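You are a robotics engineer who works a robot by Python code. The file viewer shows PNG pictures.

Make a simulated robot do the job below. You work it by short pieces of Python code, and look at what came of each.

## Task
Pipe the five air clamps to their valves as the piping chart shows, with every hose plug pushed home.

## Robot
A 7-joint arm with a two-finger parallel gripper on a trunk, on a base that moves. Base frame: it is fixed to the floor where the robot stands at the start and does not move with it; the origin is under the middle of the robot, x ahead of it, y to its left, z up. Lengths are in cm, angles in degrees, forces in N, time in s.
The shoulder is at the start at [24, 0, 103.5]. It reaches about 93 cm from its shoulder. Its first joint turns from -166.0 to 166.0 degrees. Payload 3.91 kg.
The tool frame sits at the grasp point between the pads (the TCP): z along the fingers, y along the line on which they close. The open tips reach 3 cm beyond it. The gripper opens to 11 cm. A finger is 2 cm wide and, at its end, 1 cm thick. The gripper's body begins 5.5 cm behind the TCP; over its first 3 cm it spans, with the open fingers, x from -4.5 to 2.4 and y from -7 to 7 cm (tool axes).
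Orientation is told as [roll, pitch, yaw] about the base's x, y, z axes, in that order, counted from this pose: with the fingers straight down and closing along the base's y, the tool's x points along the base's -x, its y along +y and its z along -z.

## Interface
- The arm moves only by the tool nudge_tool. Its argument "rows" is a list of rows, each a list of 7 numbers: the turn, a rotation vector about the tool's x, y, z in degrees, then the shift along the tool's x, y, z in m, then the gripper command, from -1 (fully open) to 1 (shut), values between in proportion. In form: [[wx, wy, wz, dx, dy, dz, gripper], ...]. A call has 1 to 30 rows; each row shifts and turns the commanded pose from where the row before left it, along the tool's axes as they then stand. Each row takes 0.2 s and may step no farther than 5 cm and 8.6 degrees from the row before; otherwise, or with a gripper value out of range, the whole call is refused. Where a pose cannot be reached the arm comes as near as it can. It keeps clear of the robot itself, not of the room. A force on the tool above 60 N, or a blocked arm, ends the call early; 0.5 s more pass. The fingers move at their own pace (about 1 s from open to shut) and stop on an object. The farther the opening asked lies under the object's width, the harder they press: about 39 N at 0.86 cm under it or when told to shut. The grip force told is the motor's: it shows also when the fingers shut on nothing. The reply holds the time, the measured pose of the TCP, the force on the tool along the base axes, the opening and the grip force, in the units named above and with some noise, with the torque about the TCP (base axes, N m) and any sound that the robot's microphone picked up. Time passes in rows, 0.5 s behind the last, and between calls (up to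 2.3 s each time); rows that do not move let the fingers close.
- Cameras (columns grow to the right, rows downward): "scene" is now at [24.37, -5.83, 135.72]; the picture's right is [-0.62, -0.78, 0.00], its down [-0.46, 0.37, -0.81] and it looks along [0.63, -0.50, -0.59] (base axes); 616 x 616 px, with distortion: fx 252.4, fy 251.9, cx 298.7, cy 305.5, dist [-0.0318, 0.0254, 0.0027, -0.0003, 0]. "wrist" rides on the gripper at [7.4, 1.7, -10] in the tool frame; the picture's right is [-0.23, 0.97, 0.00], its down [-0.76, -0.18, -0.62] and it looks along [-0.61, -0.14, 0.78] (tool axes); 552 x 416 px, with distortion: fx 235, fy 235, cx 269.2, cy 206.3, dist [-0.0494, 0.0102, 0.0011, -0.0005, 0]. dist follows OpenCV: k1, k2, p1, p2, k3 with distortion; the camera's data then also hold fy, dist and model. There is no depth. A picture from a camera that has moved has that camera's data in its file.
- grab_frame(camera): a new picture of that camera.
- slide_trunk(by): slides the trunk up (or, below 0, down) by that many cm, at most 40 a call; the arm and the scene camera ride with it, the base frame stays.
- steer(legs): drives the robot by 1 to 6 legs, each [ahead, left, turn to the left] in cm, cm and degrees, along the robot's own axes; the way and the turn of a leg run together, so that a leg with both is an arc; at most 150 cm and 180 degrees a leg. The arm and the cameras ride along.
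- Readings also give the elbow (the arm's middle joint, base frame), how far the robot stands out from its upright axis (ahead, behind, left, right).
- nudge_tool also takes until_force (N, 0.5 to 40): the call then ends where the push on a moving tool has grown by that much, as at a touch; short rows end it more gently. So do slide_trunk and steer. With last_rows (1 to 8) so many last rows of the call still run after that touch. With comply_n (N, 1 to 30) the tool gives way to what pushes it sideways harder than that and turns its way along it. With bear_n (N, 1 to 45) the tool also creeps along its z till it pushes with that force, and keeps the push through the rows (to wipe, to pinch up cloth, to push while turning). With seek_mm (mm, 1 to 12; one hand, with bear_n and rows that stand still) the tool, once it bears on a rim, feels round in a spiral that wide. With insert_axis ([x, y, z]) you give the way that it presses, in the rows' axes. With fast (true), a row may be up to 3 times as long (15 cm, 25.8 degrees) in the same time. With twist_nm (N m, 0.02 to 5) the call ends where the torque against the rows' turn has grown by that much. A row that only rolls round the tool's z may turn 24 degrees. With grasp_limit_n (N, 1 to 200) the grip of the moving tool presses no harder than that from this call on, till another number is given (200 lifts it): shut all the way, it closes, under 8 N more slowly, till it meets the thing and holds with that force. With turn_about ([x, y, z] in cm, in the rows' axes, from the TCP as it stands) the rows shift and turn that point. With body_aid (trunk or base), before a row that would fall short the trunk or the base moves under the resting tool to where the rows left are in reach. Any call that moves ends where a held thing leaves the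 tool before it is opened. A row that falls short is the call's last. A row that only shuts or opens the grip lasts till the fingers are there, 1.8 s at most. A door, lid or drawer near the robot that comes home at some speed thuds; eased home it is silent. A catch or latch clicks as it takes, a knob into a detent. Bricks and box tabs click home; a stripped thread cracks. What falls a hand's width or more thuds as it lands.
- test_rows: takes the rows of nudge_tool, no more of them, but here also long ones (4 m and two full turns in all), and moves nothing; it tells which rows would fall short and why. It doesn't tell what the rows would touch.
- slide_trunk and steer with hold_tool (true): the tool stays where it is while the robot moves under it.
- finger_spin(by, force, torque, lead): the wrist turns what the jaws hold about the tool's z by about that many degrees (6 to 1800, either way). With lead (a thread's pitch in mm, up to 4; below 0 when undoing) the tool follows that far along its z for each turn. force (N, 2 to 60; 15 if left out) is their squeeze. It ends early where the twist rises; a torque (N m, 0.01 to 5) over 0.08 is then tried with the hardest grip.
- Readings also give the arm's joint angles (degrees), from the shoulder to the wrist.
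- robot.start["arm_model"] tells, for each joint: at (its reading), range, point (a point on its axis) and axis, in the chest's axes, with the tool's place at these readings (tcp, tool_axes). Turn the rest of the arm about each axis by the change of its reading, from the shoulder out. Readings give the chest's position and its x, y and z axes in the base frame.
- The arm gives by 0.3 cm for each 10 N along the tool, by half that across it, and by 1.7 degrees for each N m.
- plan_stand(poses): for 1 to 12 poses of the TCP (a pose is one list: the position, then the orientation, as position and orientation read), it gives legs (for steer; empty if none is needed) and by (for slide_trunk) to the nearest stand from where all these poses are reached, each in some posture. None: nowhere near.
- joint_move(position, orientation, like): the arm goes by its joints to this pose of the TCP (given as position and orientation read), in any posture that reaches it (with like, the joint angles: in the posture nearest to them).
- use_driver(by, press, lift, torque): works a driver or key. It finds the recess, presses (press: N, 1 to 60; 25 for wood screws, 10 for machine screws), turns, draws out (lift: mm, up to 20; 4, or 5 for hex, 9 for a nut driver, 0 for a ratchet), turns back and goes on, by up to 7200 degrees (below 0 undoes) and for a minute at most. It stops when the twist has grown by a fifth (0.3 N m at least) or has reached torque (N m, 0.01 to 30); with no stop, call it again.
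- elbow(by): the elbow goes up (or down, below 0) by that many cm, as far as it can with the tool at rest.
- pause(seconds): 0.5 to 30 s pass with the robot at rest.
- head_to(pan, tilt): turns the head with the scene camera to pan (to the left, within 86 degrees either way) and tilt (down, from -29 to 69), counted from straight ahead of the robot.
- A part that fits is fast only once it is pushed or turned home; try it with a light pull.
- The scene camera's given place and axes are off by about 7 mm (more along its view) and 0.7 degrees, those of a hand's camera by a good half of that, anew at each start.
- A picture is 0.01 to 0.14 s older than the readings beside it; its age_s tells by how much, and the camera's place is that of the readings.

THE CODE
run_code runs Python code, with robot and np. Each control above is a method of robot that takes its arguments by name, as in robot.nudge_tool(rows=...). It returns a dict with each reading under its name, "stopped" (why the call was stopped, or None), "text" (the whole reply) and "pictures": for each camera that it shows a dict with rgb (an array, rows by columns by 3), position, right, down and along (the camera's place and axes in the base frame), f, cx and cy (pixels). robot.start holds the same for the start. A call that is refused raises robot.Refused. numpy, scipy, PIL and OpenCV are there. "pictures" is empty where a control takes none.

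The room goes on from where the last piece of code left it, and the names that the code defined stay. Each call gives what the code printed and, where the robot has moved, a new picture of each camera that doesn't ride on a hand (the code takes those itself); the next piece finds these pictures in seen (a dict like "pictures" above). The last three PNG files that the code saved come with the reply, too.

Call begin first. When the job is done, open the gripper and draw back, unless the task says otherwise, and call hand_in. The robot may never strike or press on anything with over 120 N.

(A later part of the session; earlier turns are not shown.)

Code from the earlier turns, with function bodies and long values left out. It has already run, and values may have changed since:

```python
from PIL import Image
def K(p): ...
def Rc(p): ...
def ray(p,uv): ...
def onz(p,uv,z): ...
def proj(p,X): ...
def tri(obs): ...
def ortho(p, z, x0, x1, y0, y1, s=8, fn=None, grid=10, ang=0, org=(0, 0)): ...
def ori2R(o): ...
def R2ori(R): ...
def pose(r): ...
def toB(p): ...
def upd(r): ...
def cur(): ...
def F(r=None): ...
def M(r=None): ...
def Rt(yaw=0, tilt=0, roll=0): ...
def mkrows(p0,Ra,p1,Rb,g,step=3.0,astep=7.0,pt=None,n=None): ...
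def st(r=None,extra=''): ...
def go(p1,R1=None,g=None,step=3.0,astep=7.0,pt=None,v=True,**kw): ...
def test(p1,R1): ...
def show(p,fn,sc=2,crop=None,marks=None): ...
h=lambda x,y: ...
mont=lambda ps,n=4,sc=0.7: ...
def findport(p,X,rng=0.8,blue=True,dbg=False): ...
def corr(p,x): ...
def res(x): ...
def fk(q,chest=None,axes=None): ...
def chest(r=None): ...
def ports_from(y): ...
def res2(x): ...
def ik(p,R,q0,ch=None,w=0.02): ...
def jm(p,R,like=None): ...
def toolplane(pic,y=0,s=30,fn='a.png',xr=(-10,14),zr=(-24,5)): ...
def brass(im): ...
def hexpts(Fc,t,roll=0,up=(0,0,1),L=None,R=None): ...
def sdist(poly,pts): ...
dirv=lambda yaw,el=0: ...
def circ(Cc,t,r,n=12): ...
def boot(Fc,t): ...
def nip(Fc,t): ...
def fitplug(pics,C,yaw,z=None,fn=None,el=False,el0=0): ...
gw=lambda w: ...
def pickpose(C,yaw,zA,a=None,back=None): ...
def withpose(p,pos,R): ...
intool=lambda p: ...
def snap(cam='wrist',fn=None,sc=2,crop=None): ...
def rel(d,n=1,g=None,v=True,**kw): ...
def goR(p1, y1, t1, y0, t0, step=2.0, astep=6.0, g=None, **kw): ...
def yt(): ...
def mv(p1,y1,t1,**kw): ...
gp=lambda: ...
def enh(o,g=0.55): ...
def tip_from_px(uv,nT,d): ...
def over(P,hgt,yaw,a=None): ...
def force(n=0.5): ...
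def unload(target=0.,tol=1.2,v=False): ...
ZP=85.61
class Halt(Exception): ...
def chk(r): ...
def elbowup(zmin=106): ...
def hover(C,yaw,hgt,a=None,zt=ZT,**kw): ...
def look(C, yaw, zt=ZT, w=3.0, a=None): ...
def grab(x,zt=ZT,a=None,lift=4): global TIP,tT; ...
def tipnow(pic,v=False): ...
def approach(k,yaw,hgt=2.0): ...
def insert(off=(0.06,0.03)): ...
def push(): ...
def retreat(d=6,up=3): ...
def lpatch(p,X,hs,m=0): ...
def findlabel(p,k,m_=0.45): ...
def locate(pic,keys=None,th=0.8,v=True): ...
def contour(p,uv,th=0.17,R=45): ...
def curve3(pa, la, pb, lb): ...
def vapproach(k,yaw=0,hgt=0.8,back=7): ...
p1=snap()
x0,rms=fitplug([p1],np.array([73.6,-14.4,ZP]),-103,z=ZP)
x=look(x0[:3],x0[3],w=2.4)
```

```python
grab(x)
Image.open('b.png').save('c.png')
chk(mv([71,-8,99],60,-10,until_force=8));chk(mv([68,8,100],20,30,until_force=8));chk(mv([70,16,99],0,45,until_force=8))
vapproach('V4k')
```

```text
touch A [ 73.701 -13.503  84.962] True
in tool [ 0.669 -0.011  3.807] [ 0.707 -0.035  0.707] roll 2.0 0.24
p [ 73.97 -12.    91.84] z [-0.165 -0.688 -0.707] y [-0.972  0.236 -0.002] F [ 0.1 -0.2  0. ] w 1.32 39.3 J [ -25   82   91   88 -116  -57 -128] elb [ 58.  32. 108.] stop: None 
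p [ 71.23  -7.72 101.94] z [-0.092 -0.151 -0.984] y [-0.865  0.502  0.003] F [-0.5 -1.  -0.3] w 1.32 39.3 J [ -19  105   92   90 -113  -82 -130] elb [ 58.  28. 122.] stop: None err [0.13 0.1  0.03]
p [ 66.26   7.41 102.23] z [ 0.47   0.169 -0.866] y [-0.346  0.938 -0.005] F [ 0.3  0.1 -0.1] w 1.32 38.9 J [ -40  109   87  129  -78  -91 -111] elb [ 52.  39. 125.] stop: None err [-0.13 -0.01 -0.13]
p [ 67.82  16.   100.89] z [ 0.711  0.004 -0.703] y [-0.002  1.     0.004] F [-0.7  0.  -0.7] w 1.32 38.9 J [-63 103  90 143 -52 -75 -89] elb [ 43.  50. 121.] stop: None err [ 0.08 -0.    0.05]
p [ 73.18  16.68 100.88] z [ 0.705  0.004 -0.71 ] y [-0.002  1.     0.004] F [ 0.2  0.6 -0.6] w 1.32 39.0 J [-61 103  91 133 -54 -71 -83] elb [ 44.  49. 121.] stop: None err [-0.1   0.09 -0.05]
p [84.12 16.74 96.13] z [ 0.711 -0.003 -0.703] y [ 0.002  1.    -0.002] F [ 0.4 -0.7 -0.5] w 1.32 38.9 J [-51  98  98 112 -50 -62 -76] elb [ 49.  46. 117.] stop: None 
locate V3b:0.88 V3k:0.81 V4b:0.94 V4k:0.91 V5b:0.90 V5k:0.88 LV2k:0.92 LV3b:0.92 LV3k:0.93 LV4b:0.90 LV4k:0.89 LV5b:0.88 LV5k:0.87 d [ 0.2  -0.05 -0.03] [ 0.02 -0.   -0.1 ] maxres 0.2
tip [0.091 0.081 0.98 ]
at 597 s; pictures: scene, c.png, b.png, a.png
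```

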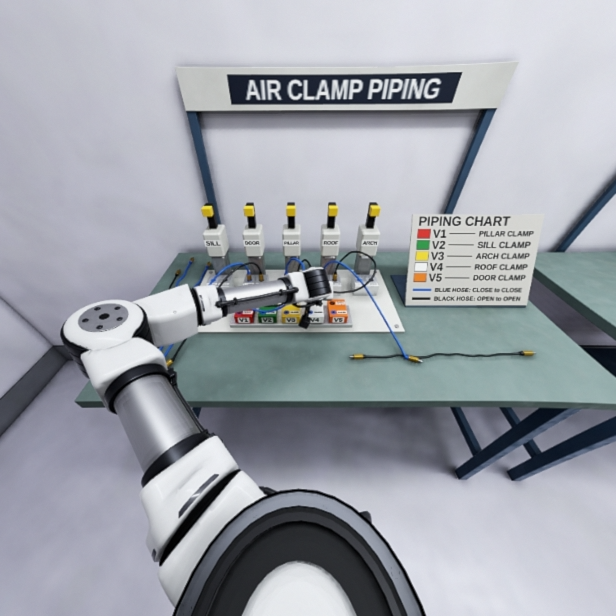

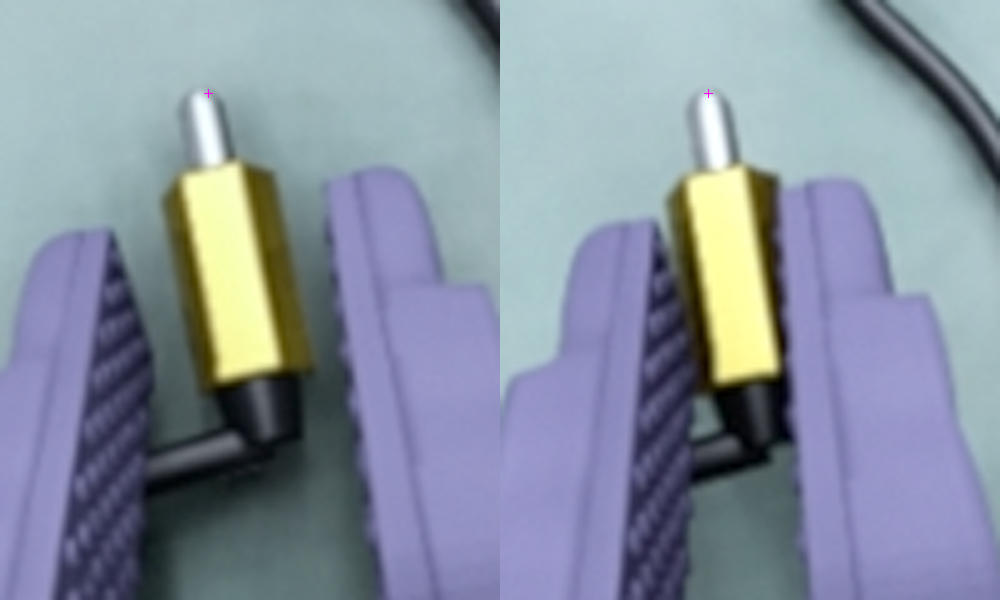

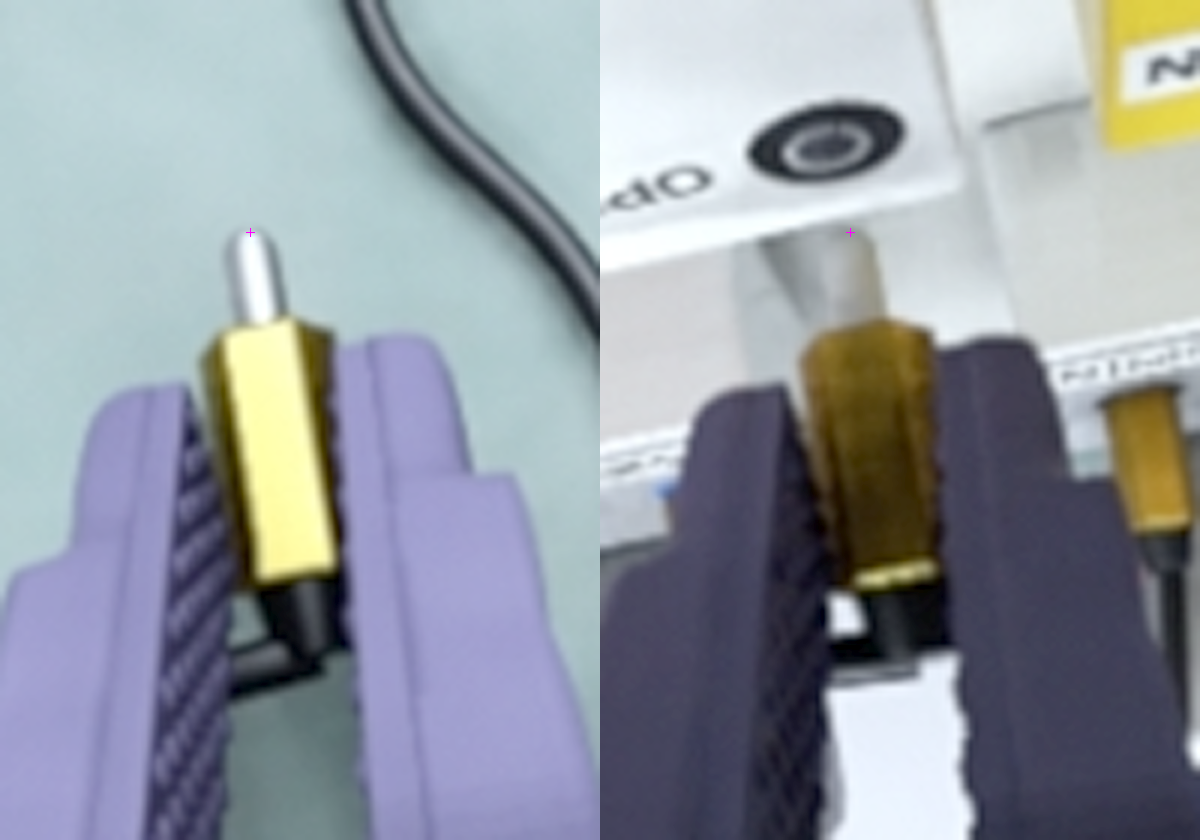

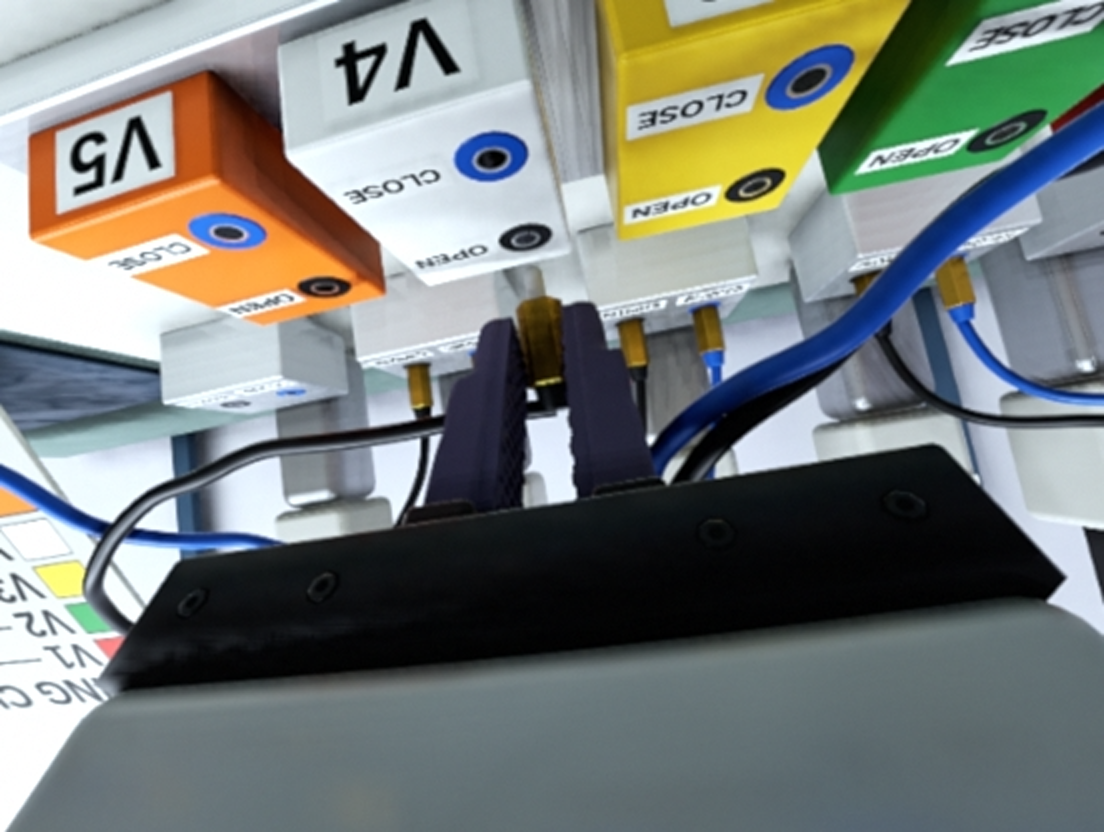

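```python
insert(off=(0.05,0.03));retreat();
chk(mv([72,10,108],0,10,until_force=8))
v3=snap(fn='a.png')
chk(mv([68,-6,108],60,-20,until_force=8))
sc=snap('scene','c.png',4,(130,220,450,400))
```

```text
at mouth [ 0.003 -0.015  0.439]
first touch [ 0.109  0.03  -0.517] [ 1.304 -0.006  0.1  ]
  push [0.2 1.  5.9] -0.7
HEARD snap
  push [1.3 0.8 8.8] -1.26
  push [ 0.5  0.5 16.9] -1.36
pushed [ 0.124  0.027 -1.304]
pull [-1.677  0.599 -3.7  ] [ 0.116  0.032 -1.315]
p [75.61 16.7  97.41] z [ 0.711 -0.001 -0.703] y [0.002 1.    0.   ] F [ 1.1  0.5 -0.2] w 2.85 0.0 J [-59  99  95 129 -48 -69 -82] elb [ 45.  49. 117.] stop: None 
p [ 71.29   9.86 111.01] z [ 0.17  -0.004 -0.985] y [ 0.004  1.    -0.003] F [ 0.1  0.2 -0.3] w 2.85 0.1 J [ -44  108   74  106 -103  -95  -65] elb [ 51.  41. 124.] stop: None err [ 0.09 -0.14  0.21]
p [ 68.28  -5.33 110.74] z [-0.169 -0.288 -0.943] y [-0.864  0.504  0.002] F [ 0.3 -0.4 -0.7] w 2.85 0.1 J [ -27  108   80   93 -124  -86 -130] elb [ 56.  32. 124.] stop: None err [-0.07  0.05 -0.09]
at 632 s; pictures: scene, b.png, a.png, c.png
```

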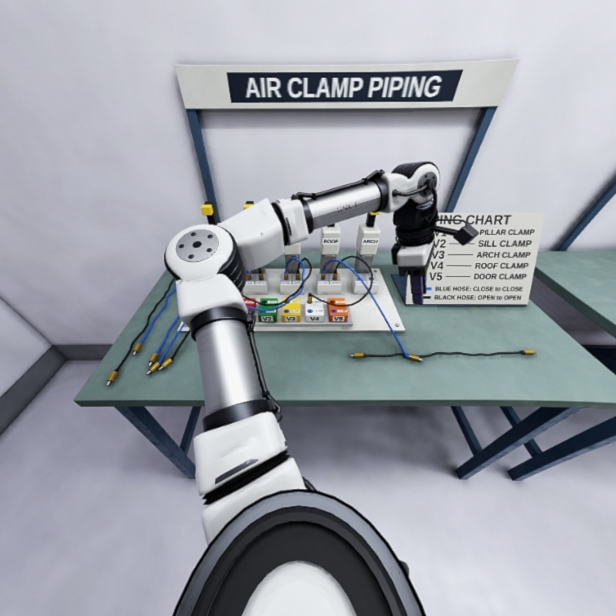

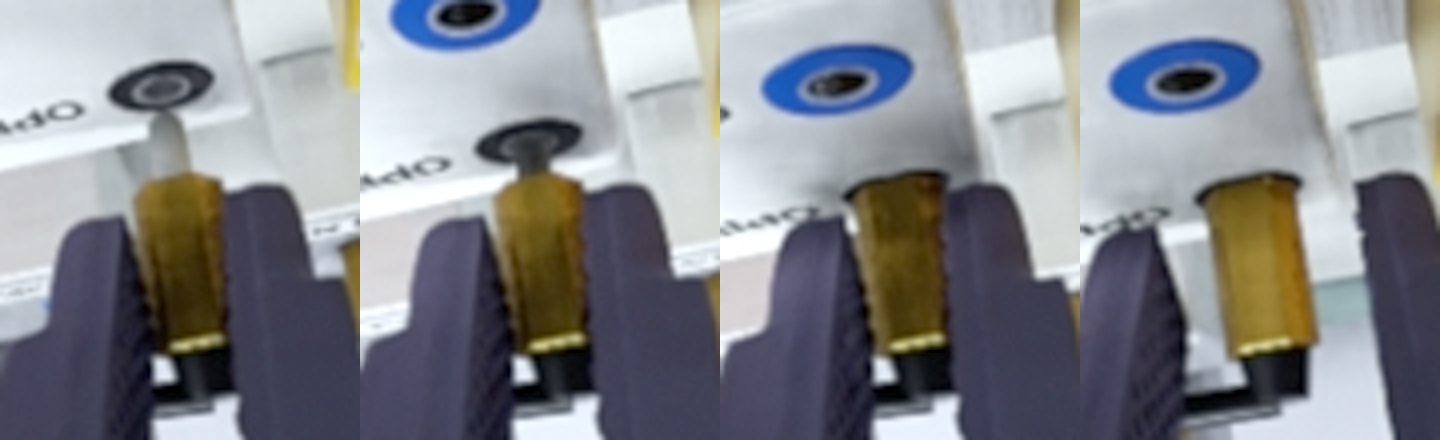

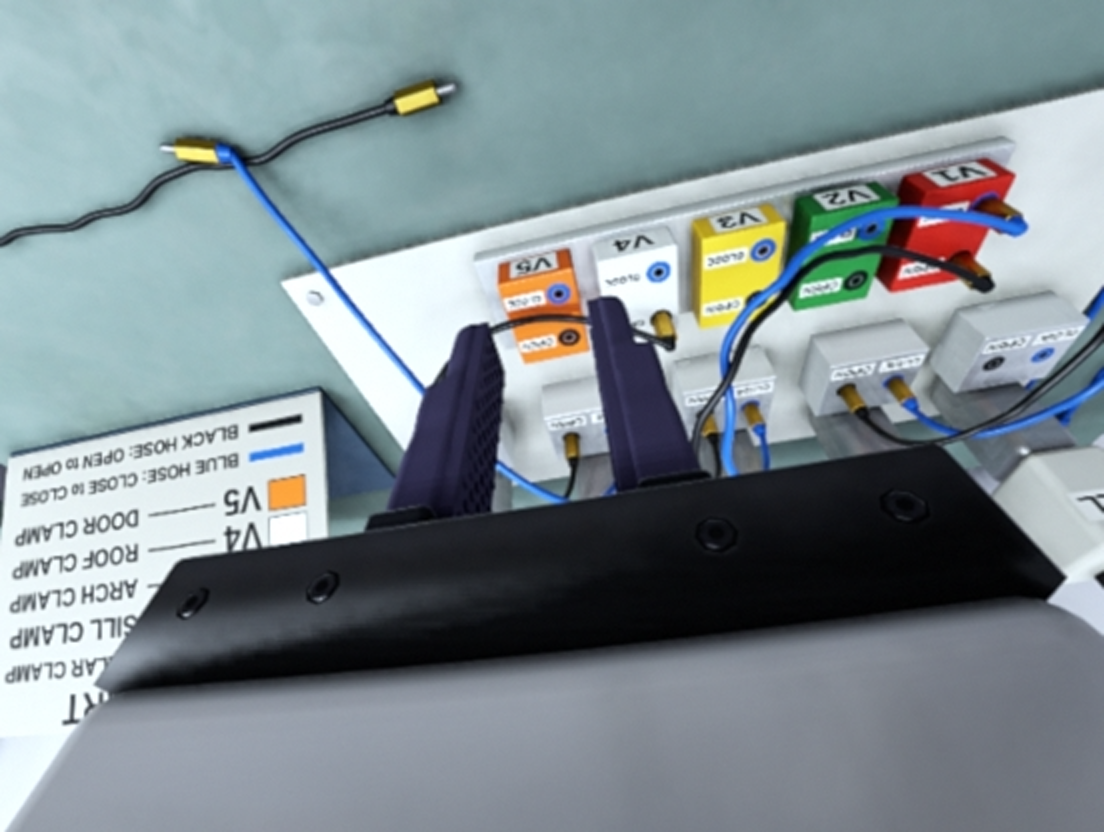

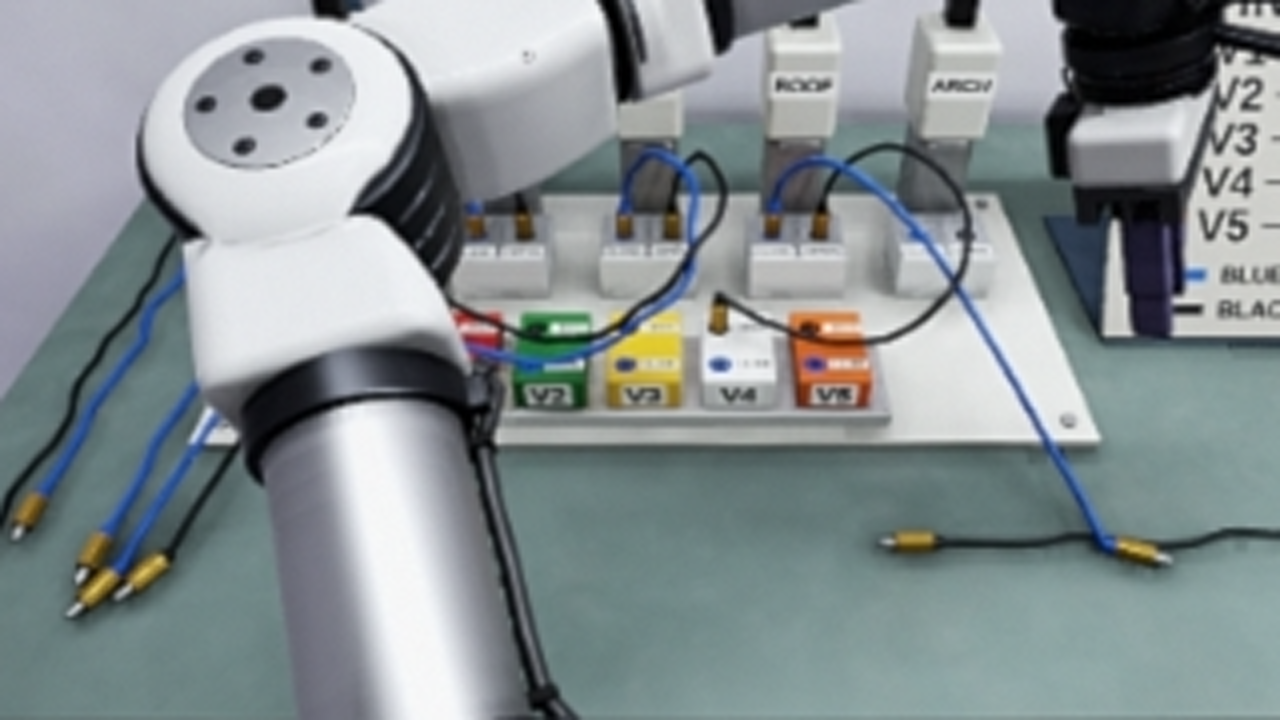

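```python
chk(mv([66,30,108],0,0))
chk(mv([64,54,100],0,0,g=-1))
u1=snap(fn='a.png')
ortho(u1,ZP,56,80,44,78,30,'c.png',grid=2);
```

```text
p [ 65.52  30.07 110.73] z [ 0.004 -0.003 -1.   ] y [-0.009  1.    -0.003] F [-0.1 -0.6  0.4] w 2.85 0.1 J [ -72  104   70  111 -111 -102  -44] elb [ 38.  52. 122.] stop: None err [-0.18  0.07 -0.17]
p [ 63.66  53.93 102.85] z [ 0.  0. -1.] y [-0.002  1.     0.   ] F [ 0.3 -0.5 -0.2] w 10.99 0.0 J [-89  97  80  97 -98 -99  -9] elb [ 28.  56. 117.] stop: None err [-0.04 -0.07 -0.05]
at 639 s; pictures: scene, a.png, c.png
```

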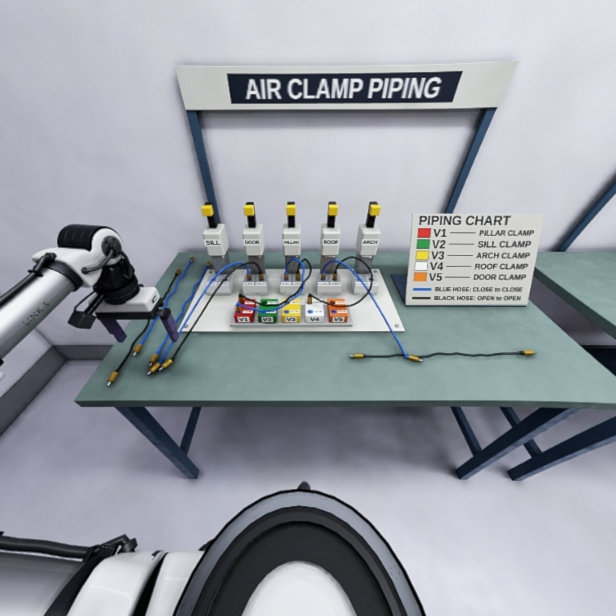

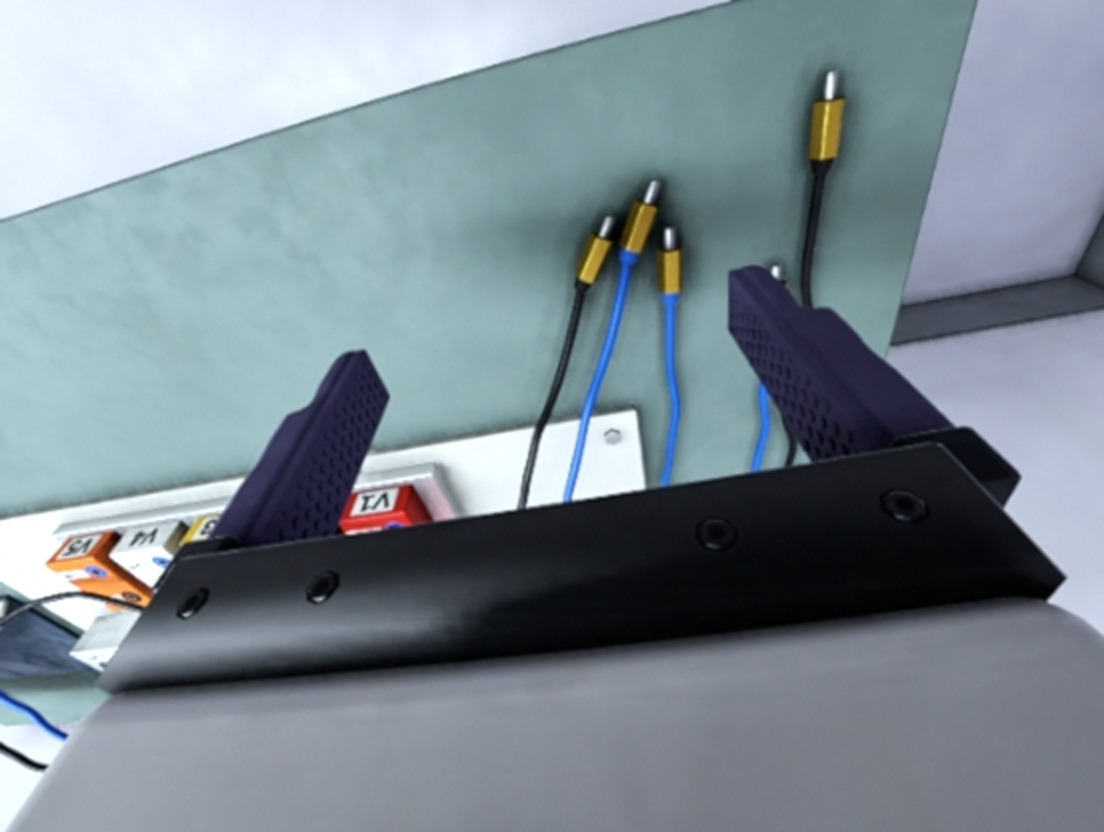

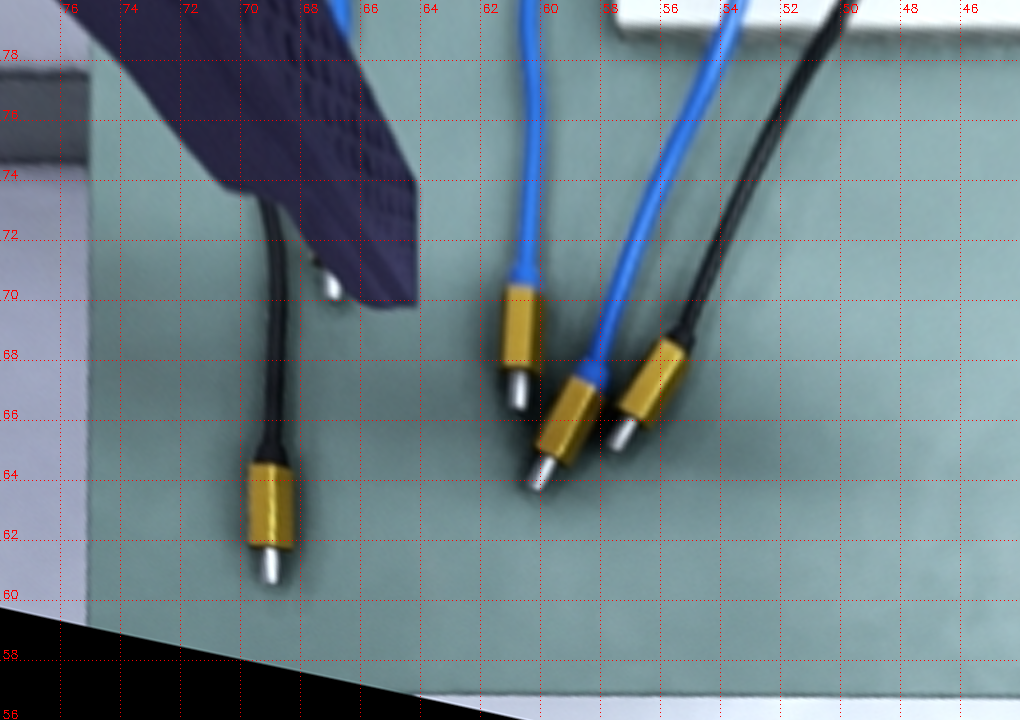

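```python
chk(mv([72.5,53.5,93],-25,-15,g=gw(5)))
u2=snap(fn='a.png')
for z in (86,86.6,87.2,87.8):
    o=[ortho(u,z,68,78,48,62,25,grid=2) for u in(u1,u2)]
    rows_=[np.hstack(o)] if z==86 else rows_+[np.hstack(o)]
Image.fromarray(np.vstack(rows_)).save('b.png')
```

```text
p [72.79 53.31 95.99] z [-0.24   0.107 -0.965] y [ 0.429  0.903 -0.007] F [0.6 0.2 0.4] w 4.99 0.1 J [ -66   96   92   73  -91 -104   20] elb [ 42.  51. 115.] stop: None err [-0.13  0.    0.11]
at 641 s; pictures: scene, a.png, b.png
```

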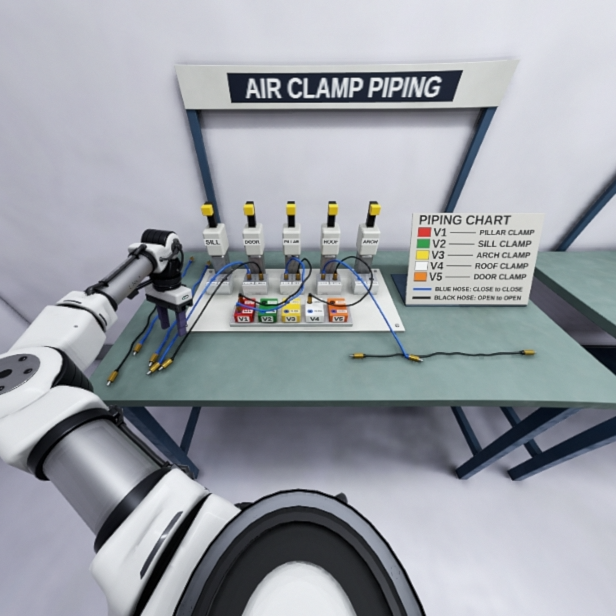

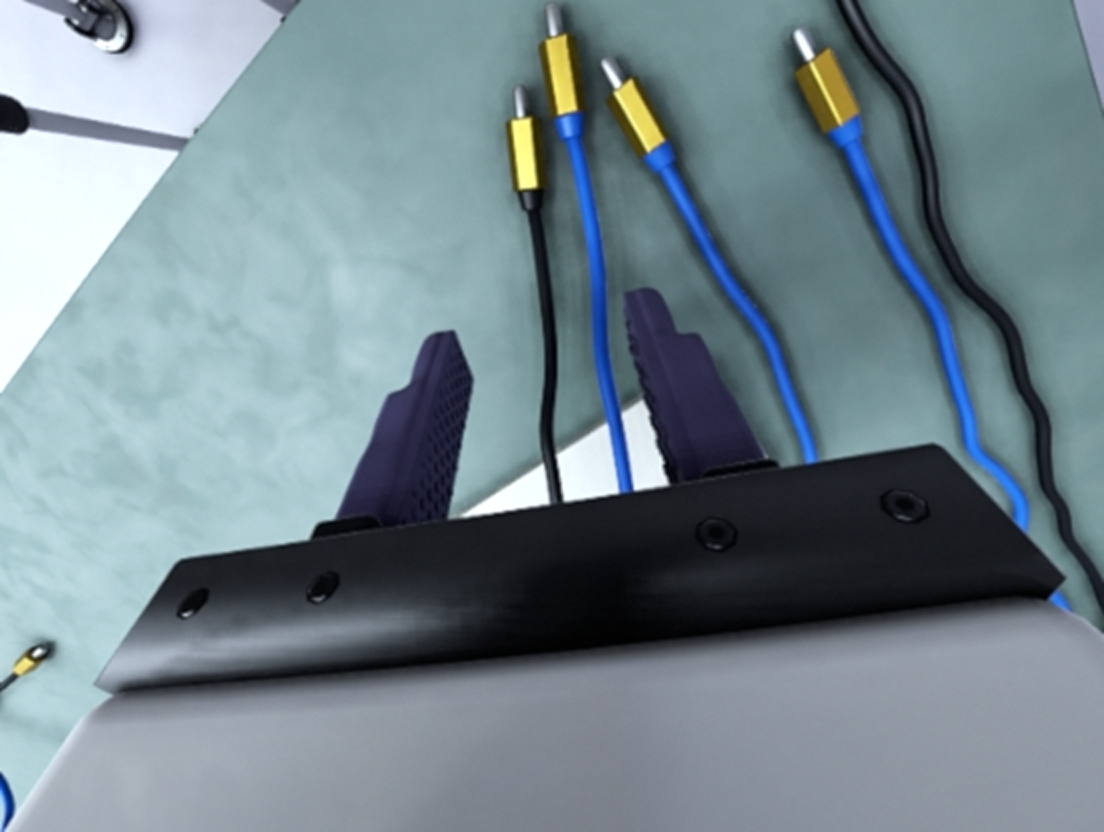

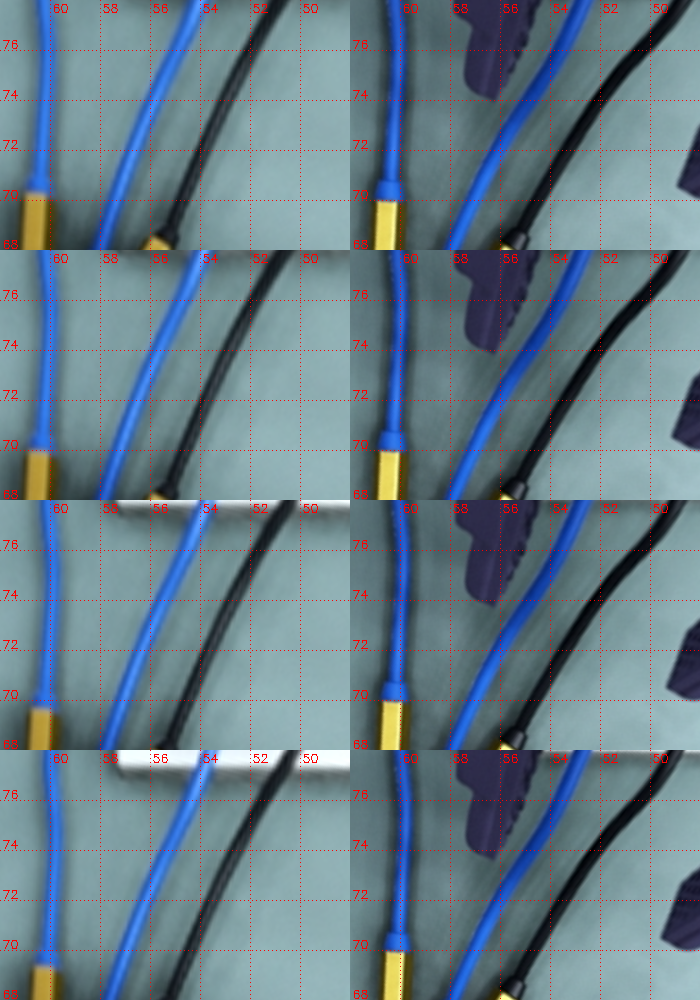

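```python
chk(mv([71.5,53.35,91],-27,0,g=gw(2.0)))
chk(mv([71.5,53.35,85.8],-27,0,step=.7,until_force=3));w1=snap()
chk(mv([69.5,45,85.8],-27,0,step=1,until_force=4));w2=snap()
chk(mv([69,44.5,95],-27,0,g=gw(3.5),until_force=4));w3=snap()
chk(mv([66,48,100],-27,-15));u3=snap(fn='a.png')
Image.fromarray(mont([w['rgb'] for w in(w1,w2,w3)],3,.9)).save('b.png')
ortho(u3,ZP,56,80,36,70,30,'c.png',grid=2);
```

```text
p [71.25 53.25 93.62] z [ 0.007  0.006 -1.   ] y [0.451 0.893 0.009] F [0.1 0.2 0. ] w 2.0 0.1 J [-78  90  88  86 -90 -92  19] elb [ 35.  55. 113.] stop: None err [ 0.02 -0.24 -0.28]
p [71.18 53.58 88.7 ] z [-0.003 -0.002 -1.   ] y [ 0.452  0.892 -0.003] F [-0.4 -0.9  0.1] w 2.0 0.1 J [-77  86  90  84 -86 -89  20] elb [ 35.  54. 110.] stop: None err [-0.06  0.09  0.  ]
p [69.35 45.27 88.77] z [-0.004  0.    -1.   ] y [ 0.456  0.89  -0.002] F [-0.3  0.1  0.7] w 2.0 0.1 J [-79  87  92  99 -87 -89   6] elb [ 34.  55. 110.] stop: None err [0.12 0.13 0.07]
p [68.62 44.65 97.97] z [ 0.005 -0.002 -1.   ] y [0.454 0.891 0.   ] F [ 0.2  1.  -0.2] w 3.5 0.0 J [-79  94  83 101 -95 -96   5] elb [ 34.  55. 114.] stop: None err [-0.11  0.02  0.07]
p [ 66.47  47.69 102.78] z [-0.233  0.121 -0.965] y [0.456 0.89  0.002] F [-0.7 -1.   0.5] w 3.5 0.1 J [ -76  107   91   93 -104 -103   10] elb [ 36.  53. 123.] stop: None err [ 0.06 -0.1  -0.1 ]
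at 654 s; pictures: scene, a.png, b.png, c.png
```

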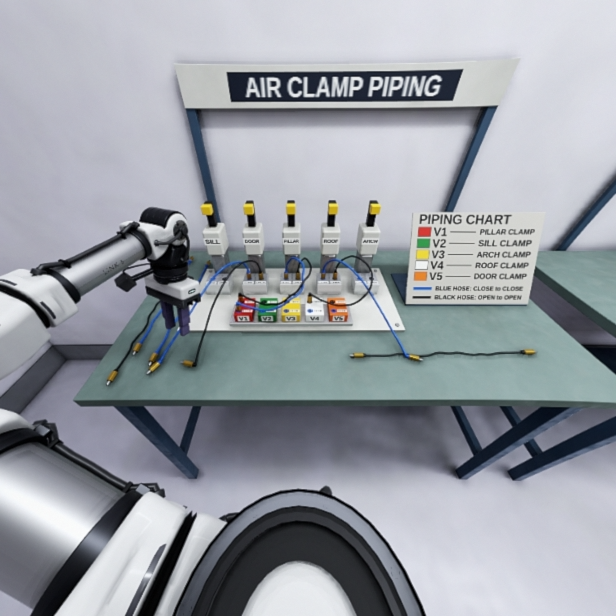

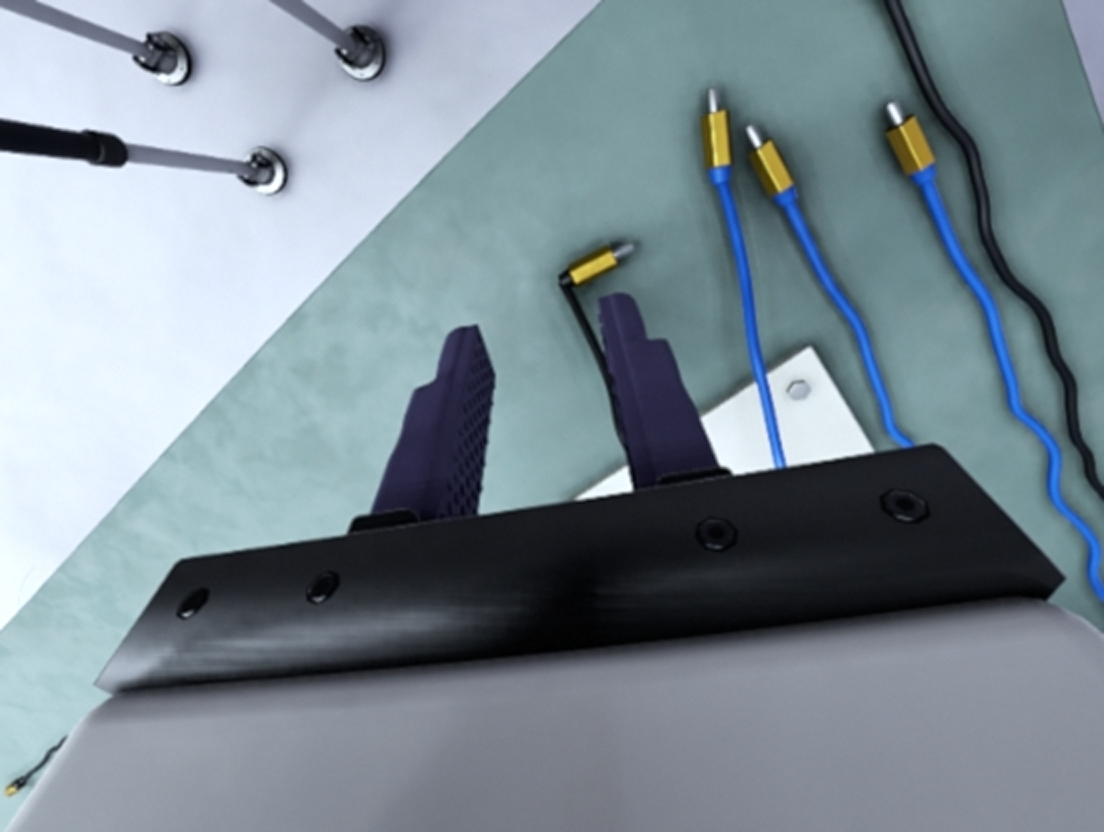

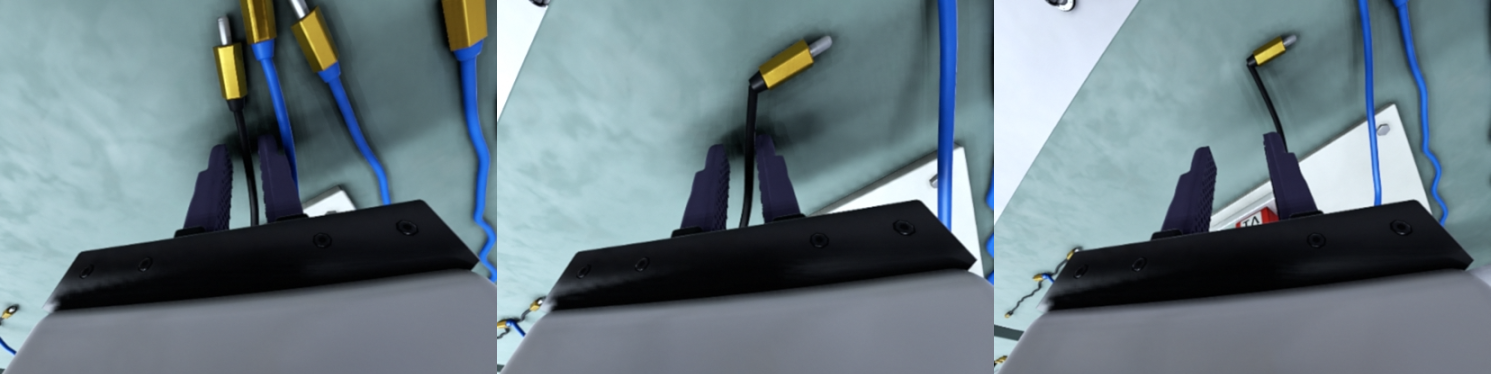

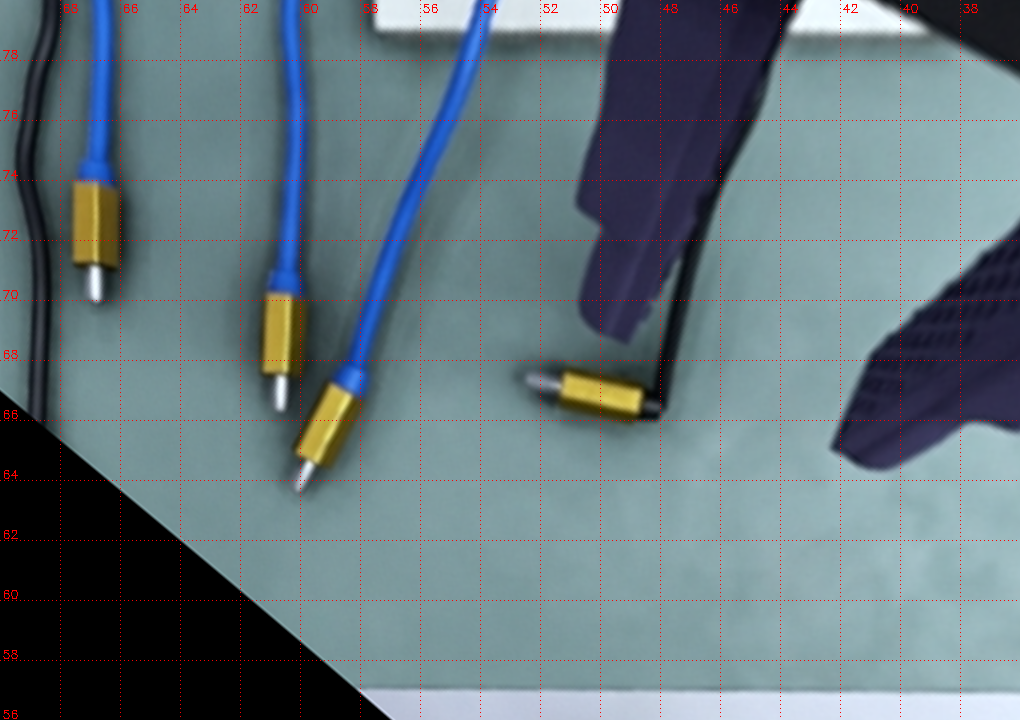

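```python
x0,rms=fitplug([u3],np.array([66.9,50,ZP]),79,z=ZP);print(x0,rms)
chk(mv([66,48,100],-100,-25))
x=look(x0[:3],x0[3],w=2.4)
grab(x)
Image.open('b.png').save('c.png')
chk(mv([70,46,104],-70,-10,until_force=8));chk(mv([74,30,108],-30,20,until_force=8));chk(mv([76,12,106],0,45,until_force=8))
sc=snap('scene','a.png',4,(130,220,450,400));snap(fn='b.png');
```

```text
[66.857 50.026 85.61  78.277 -0.633  0.054 -0.   ] 0.23
p [ 65.79  47.12 102.7 ] z [ 0.077  0.417 -0.906] y [ 0.985 -0.175  0.003] F [-0.4  0.6  0.9] w 3.5 0.1 J [-83 109  88 114 -85 -93  70] elb [ 31.  54. 124.] stop: None err [-0.05  0.06 -0.06]
p [66.42 48.08 94.93] z [ 0.135  0.694 -0.707] y [ 0.981 -0.196 -0.005] F [-0.1  0.1 -0.3] w 2.43 0.2 J [-76 108 105 120 -60 -93  55] elb [ 36.  53. 122.] stop: None err [-0.05 -0.08  0.1 ]
fit1 [66.625 49.761 85.61  77.618  1.032  0.433 -0.   ] 0.24
p [66.37 47.94 90.43] z [ 0.153  0.689 -0.708] y [ 0.977 -0.213  0.004] F [-0.2 -0.1 -0.3] w 2.43 0.3 J [-74 104 111 120 -55 -91  52] elb [ 37.  53. 120.] stop: None err [0.16 0.05 0.1 ]
fit2 [66.758 49.894 85.61  77.265  2.119  0.531 -0.   ] 0.28
touch A [66.585 49.403 85.079] True
in tool [0.606 0.031 3.74 ] [0.704 0.099 0.703] roll 3.0 0.33
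p [66.17 48.12 91.77] z [ 0.162  0.687 -0.708] y [ 0.974 -0.225  0.005] F [ 0.3  0.1 -0.7] w 1.37 39.0 J [-76 105 109 121 -56 -92  53] elb [ 36.  53. 120.] stop: None 
p [ 70.18  45.64 106.9 ] z [-0.065  0.168 -0.984] y [ 0.939  0.343 -0.003] F [ 0.2  1.2 -0.4] w 1.36 39.5 J [ -74  106   83   94  -98 -103   50] elb [ 37.  52. 123.] stop: None err [ 0.11 -0.16 -0.01]
p [ 72.9   30.53 110.8 ] z [ 0.298 -0.177 -0.938] y [ 0.499  0.867 -0.005] F [-0.3 -0.1 -0.4] w 1.36 39.2 J [ -74  102   73  107 -105  -82   -7] elb [ 37.  53. 121.] stop: None err [ 0.01 -0.1   0.18]
p [ 73.63  12.2  107.74] z [ 0.708 -0.    -0.706] y [0.006 1.    0.005] F [ 0.1  0.2 -0.4] w 1.36 39.2 J [-55 108  81 129 -65 -76 -82] elb [ 47.  46. 124.] stop: None err [-0.11  0.2  -0.1 ]
at 686 s; pictures: scene, c.png, a.png, b.png
```

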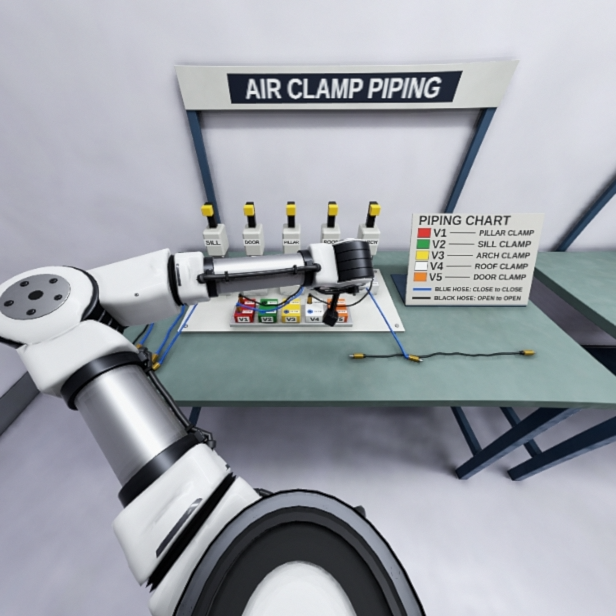

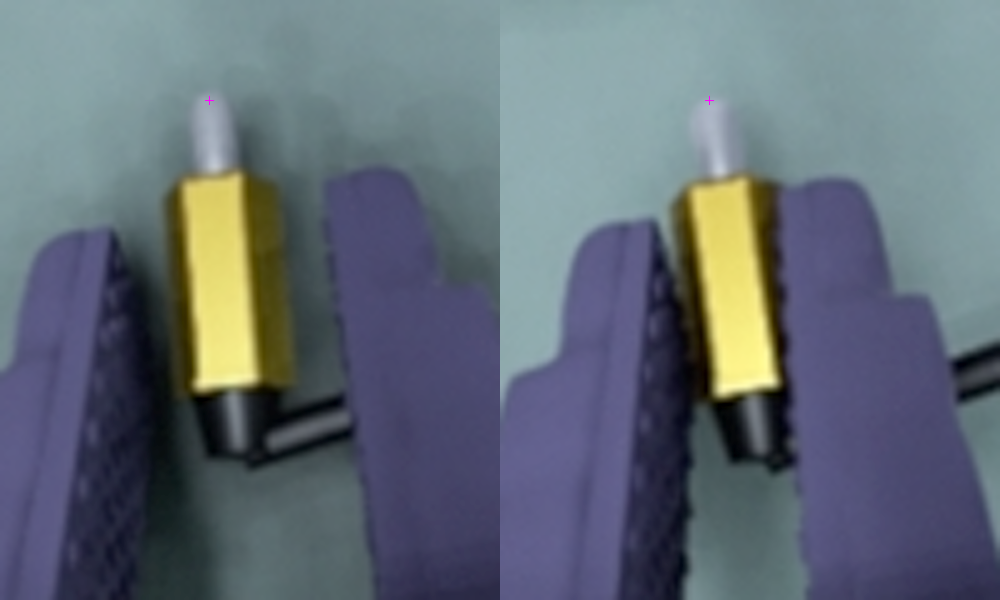

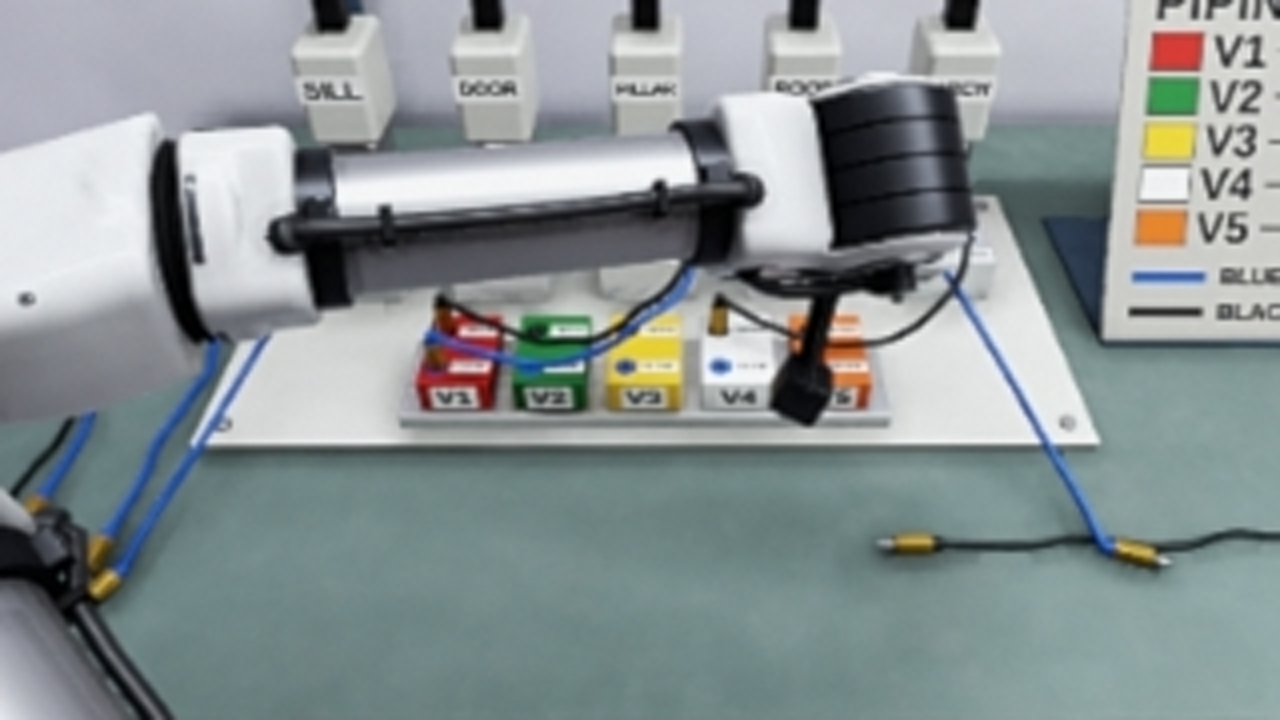

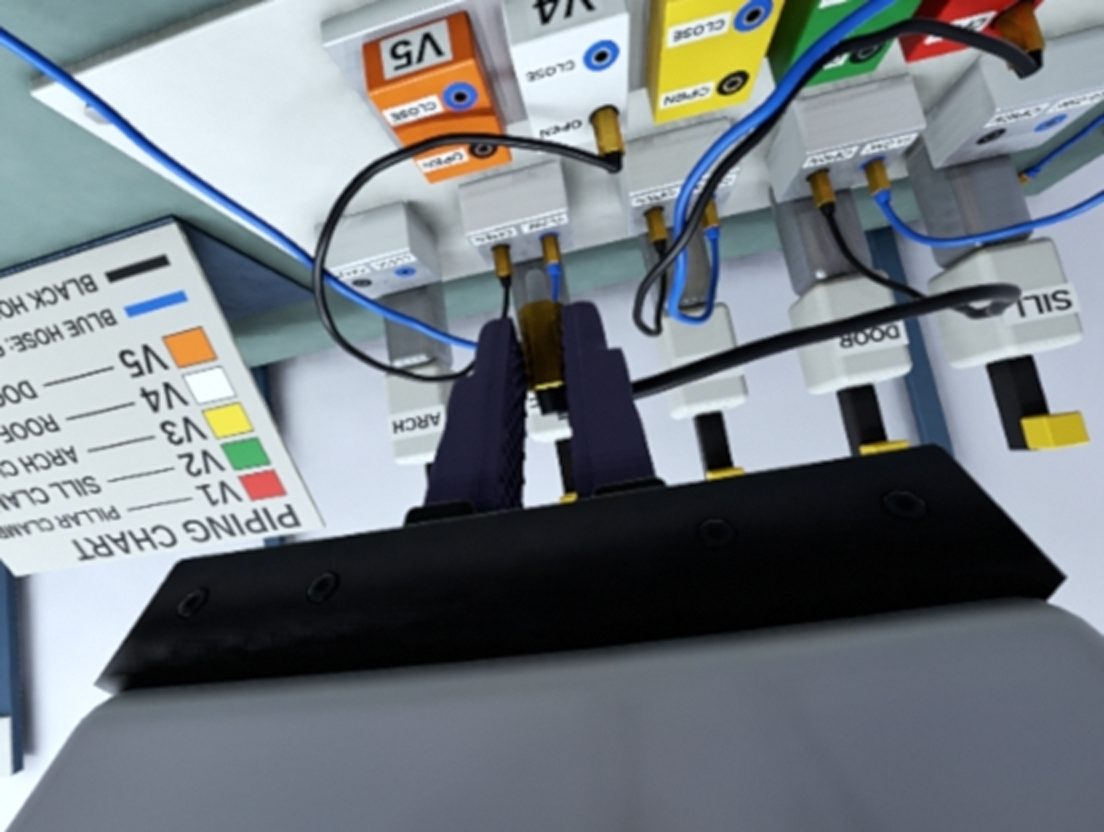

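```python
vapproach('V5k',hgt=0.55)
```

```text
p [ 73.17   9.34 100.54] z [ 0.707 -0.002 -0.707] y [-0.002  1.    -0.004] F [ 0.4 -0.1  0. ] w 1.36 39.2 J [-48 103  92 131 -53 -77 -91] elb [ 50.  44. 121.] stop: None err [-0.11 -0.07 -0.04]
p [84.06  9.62 95.65] z [ 0.711  0.    -0.703] y [-0.003  1.    -0.002] F [0.3 0.7 0. ] w 1.36 39.2 J [-41  98  99 110 -48 -66 -83] elb [ 53.  41. 117.] stop: None 
locate V3k:0.84 V4b:0.94 V5b:0.91 V5k:0.83 LV3k:0.91 LV4b:0.90 LV4k:0.94 LV5b:0.90 LV5k:0.80 d [ 0.12 -0.01  0.06] [-0.03  0.01 -0.07] maxres 0.4
tip [-0.007  0.198  0.684]
at 697 s; pictures: scene, b.png, a.png
```

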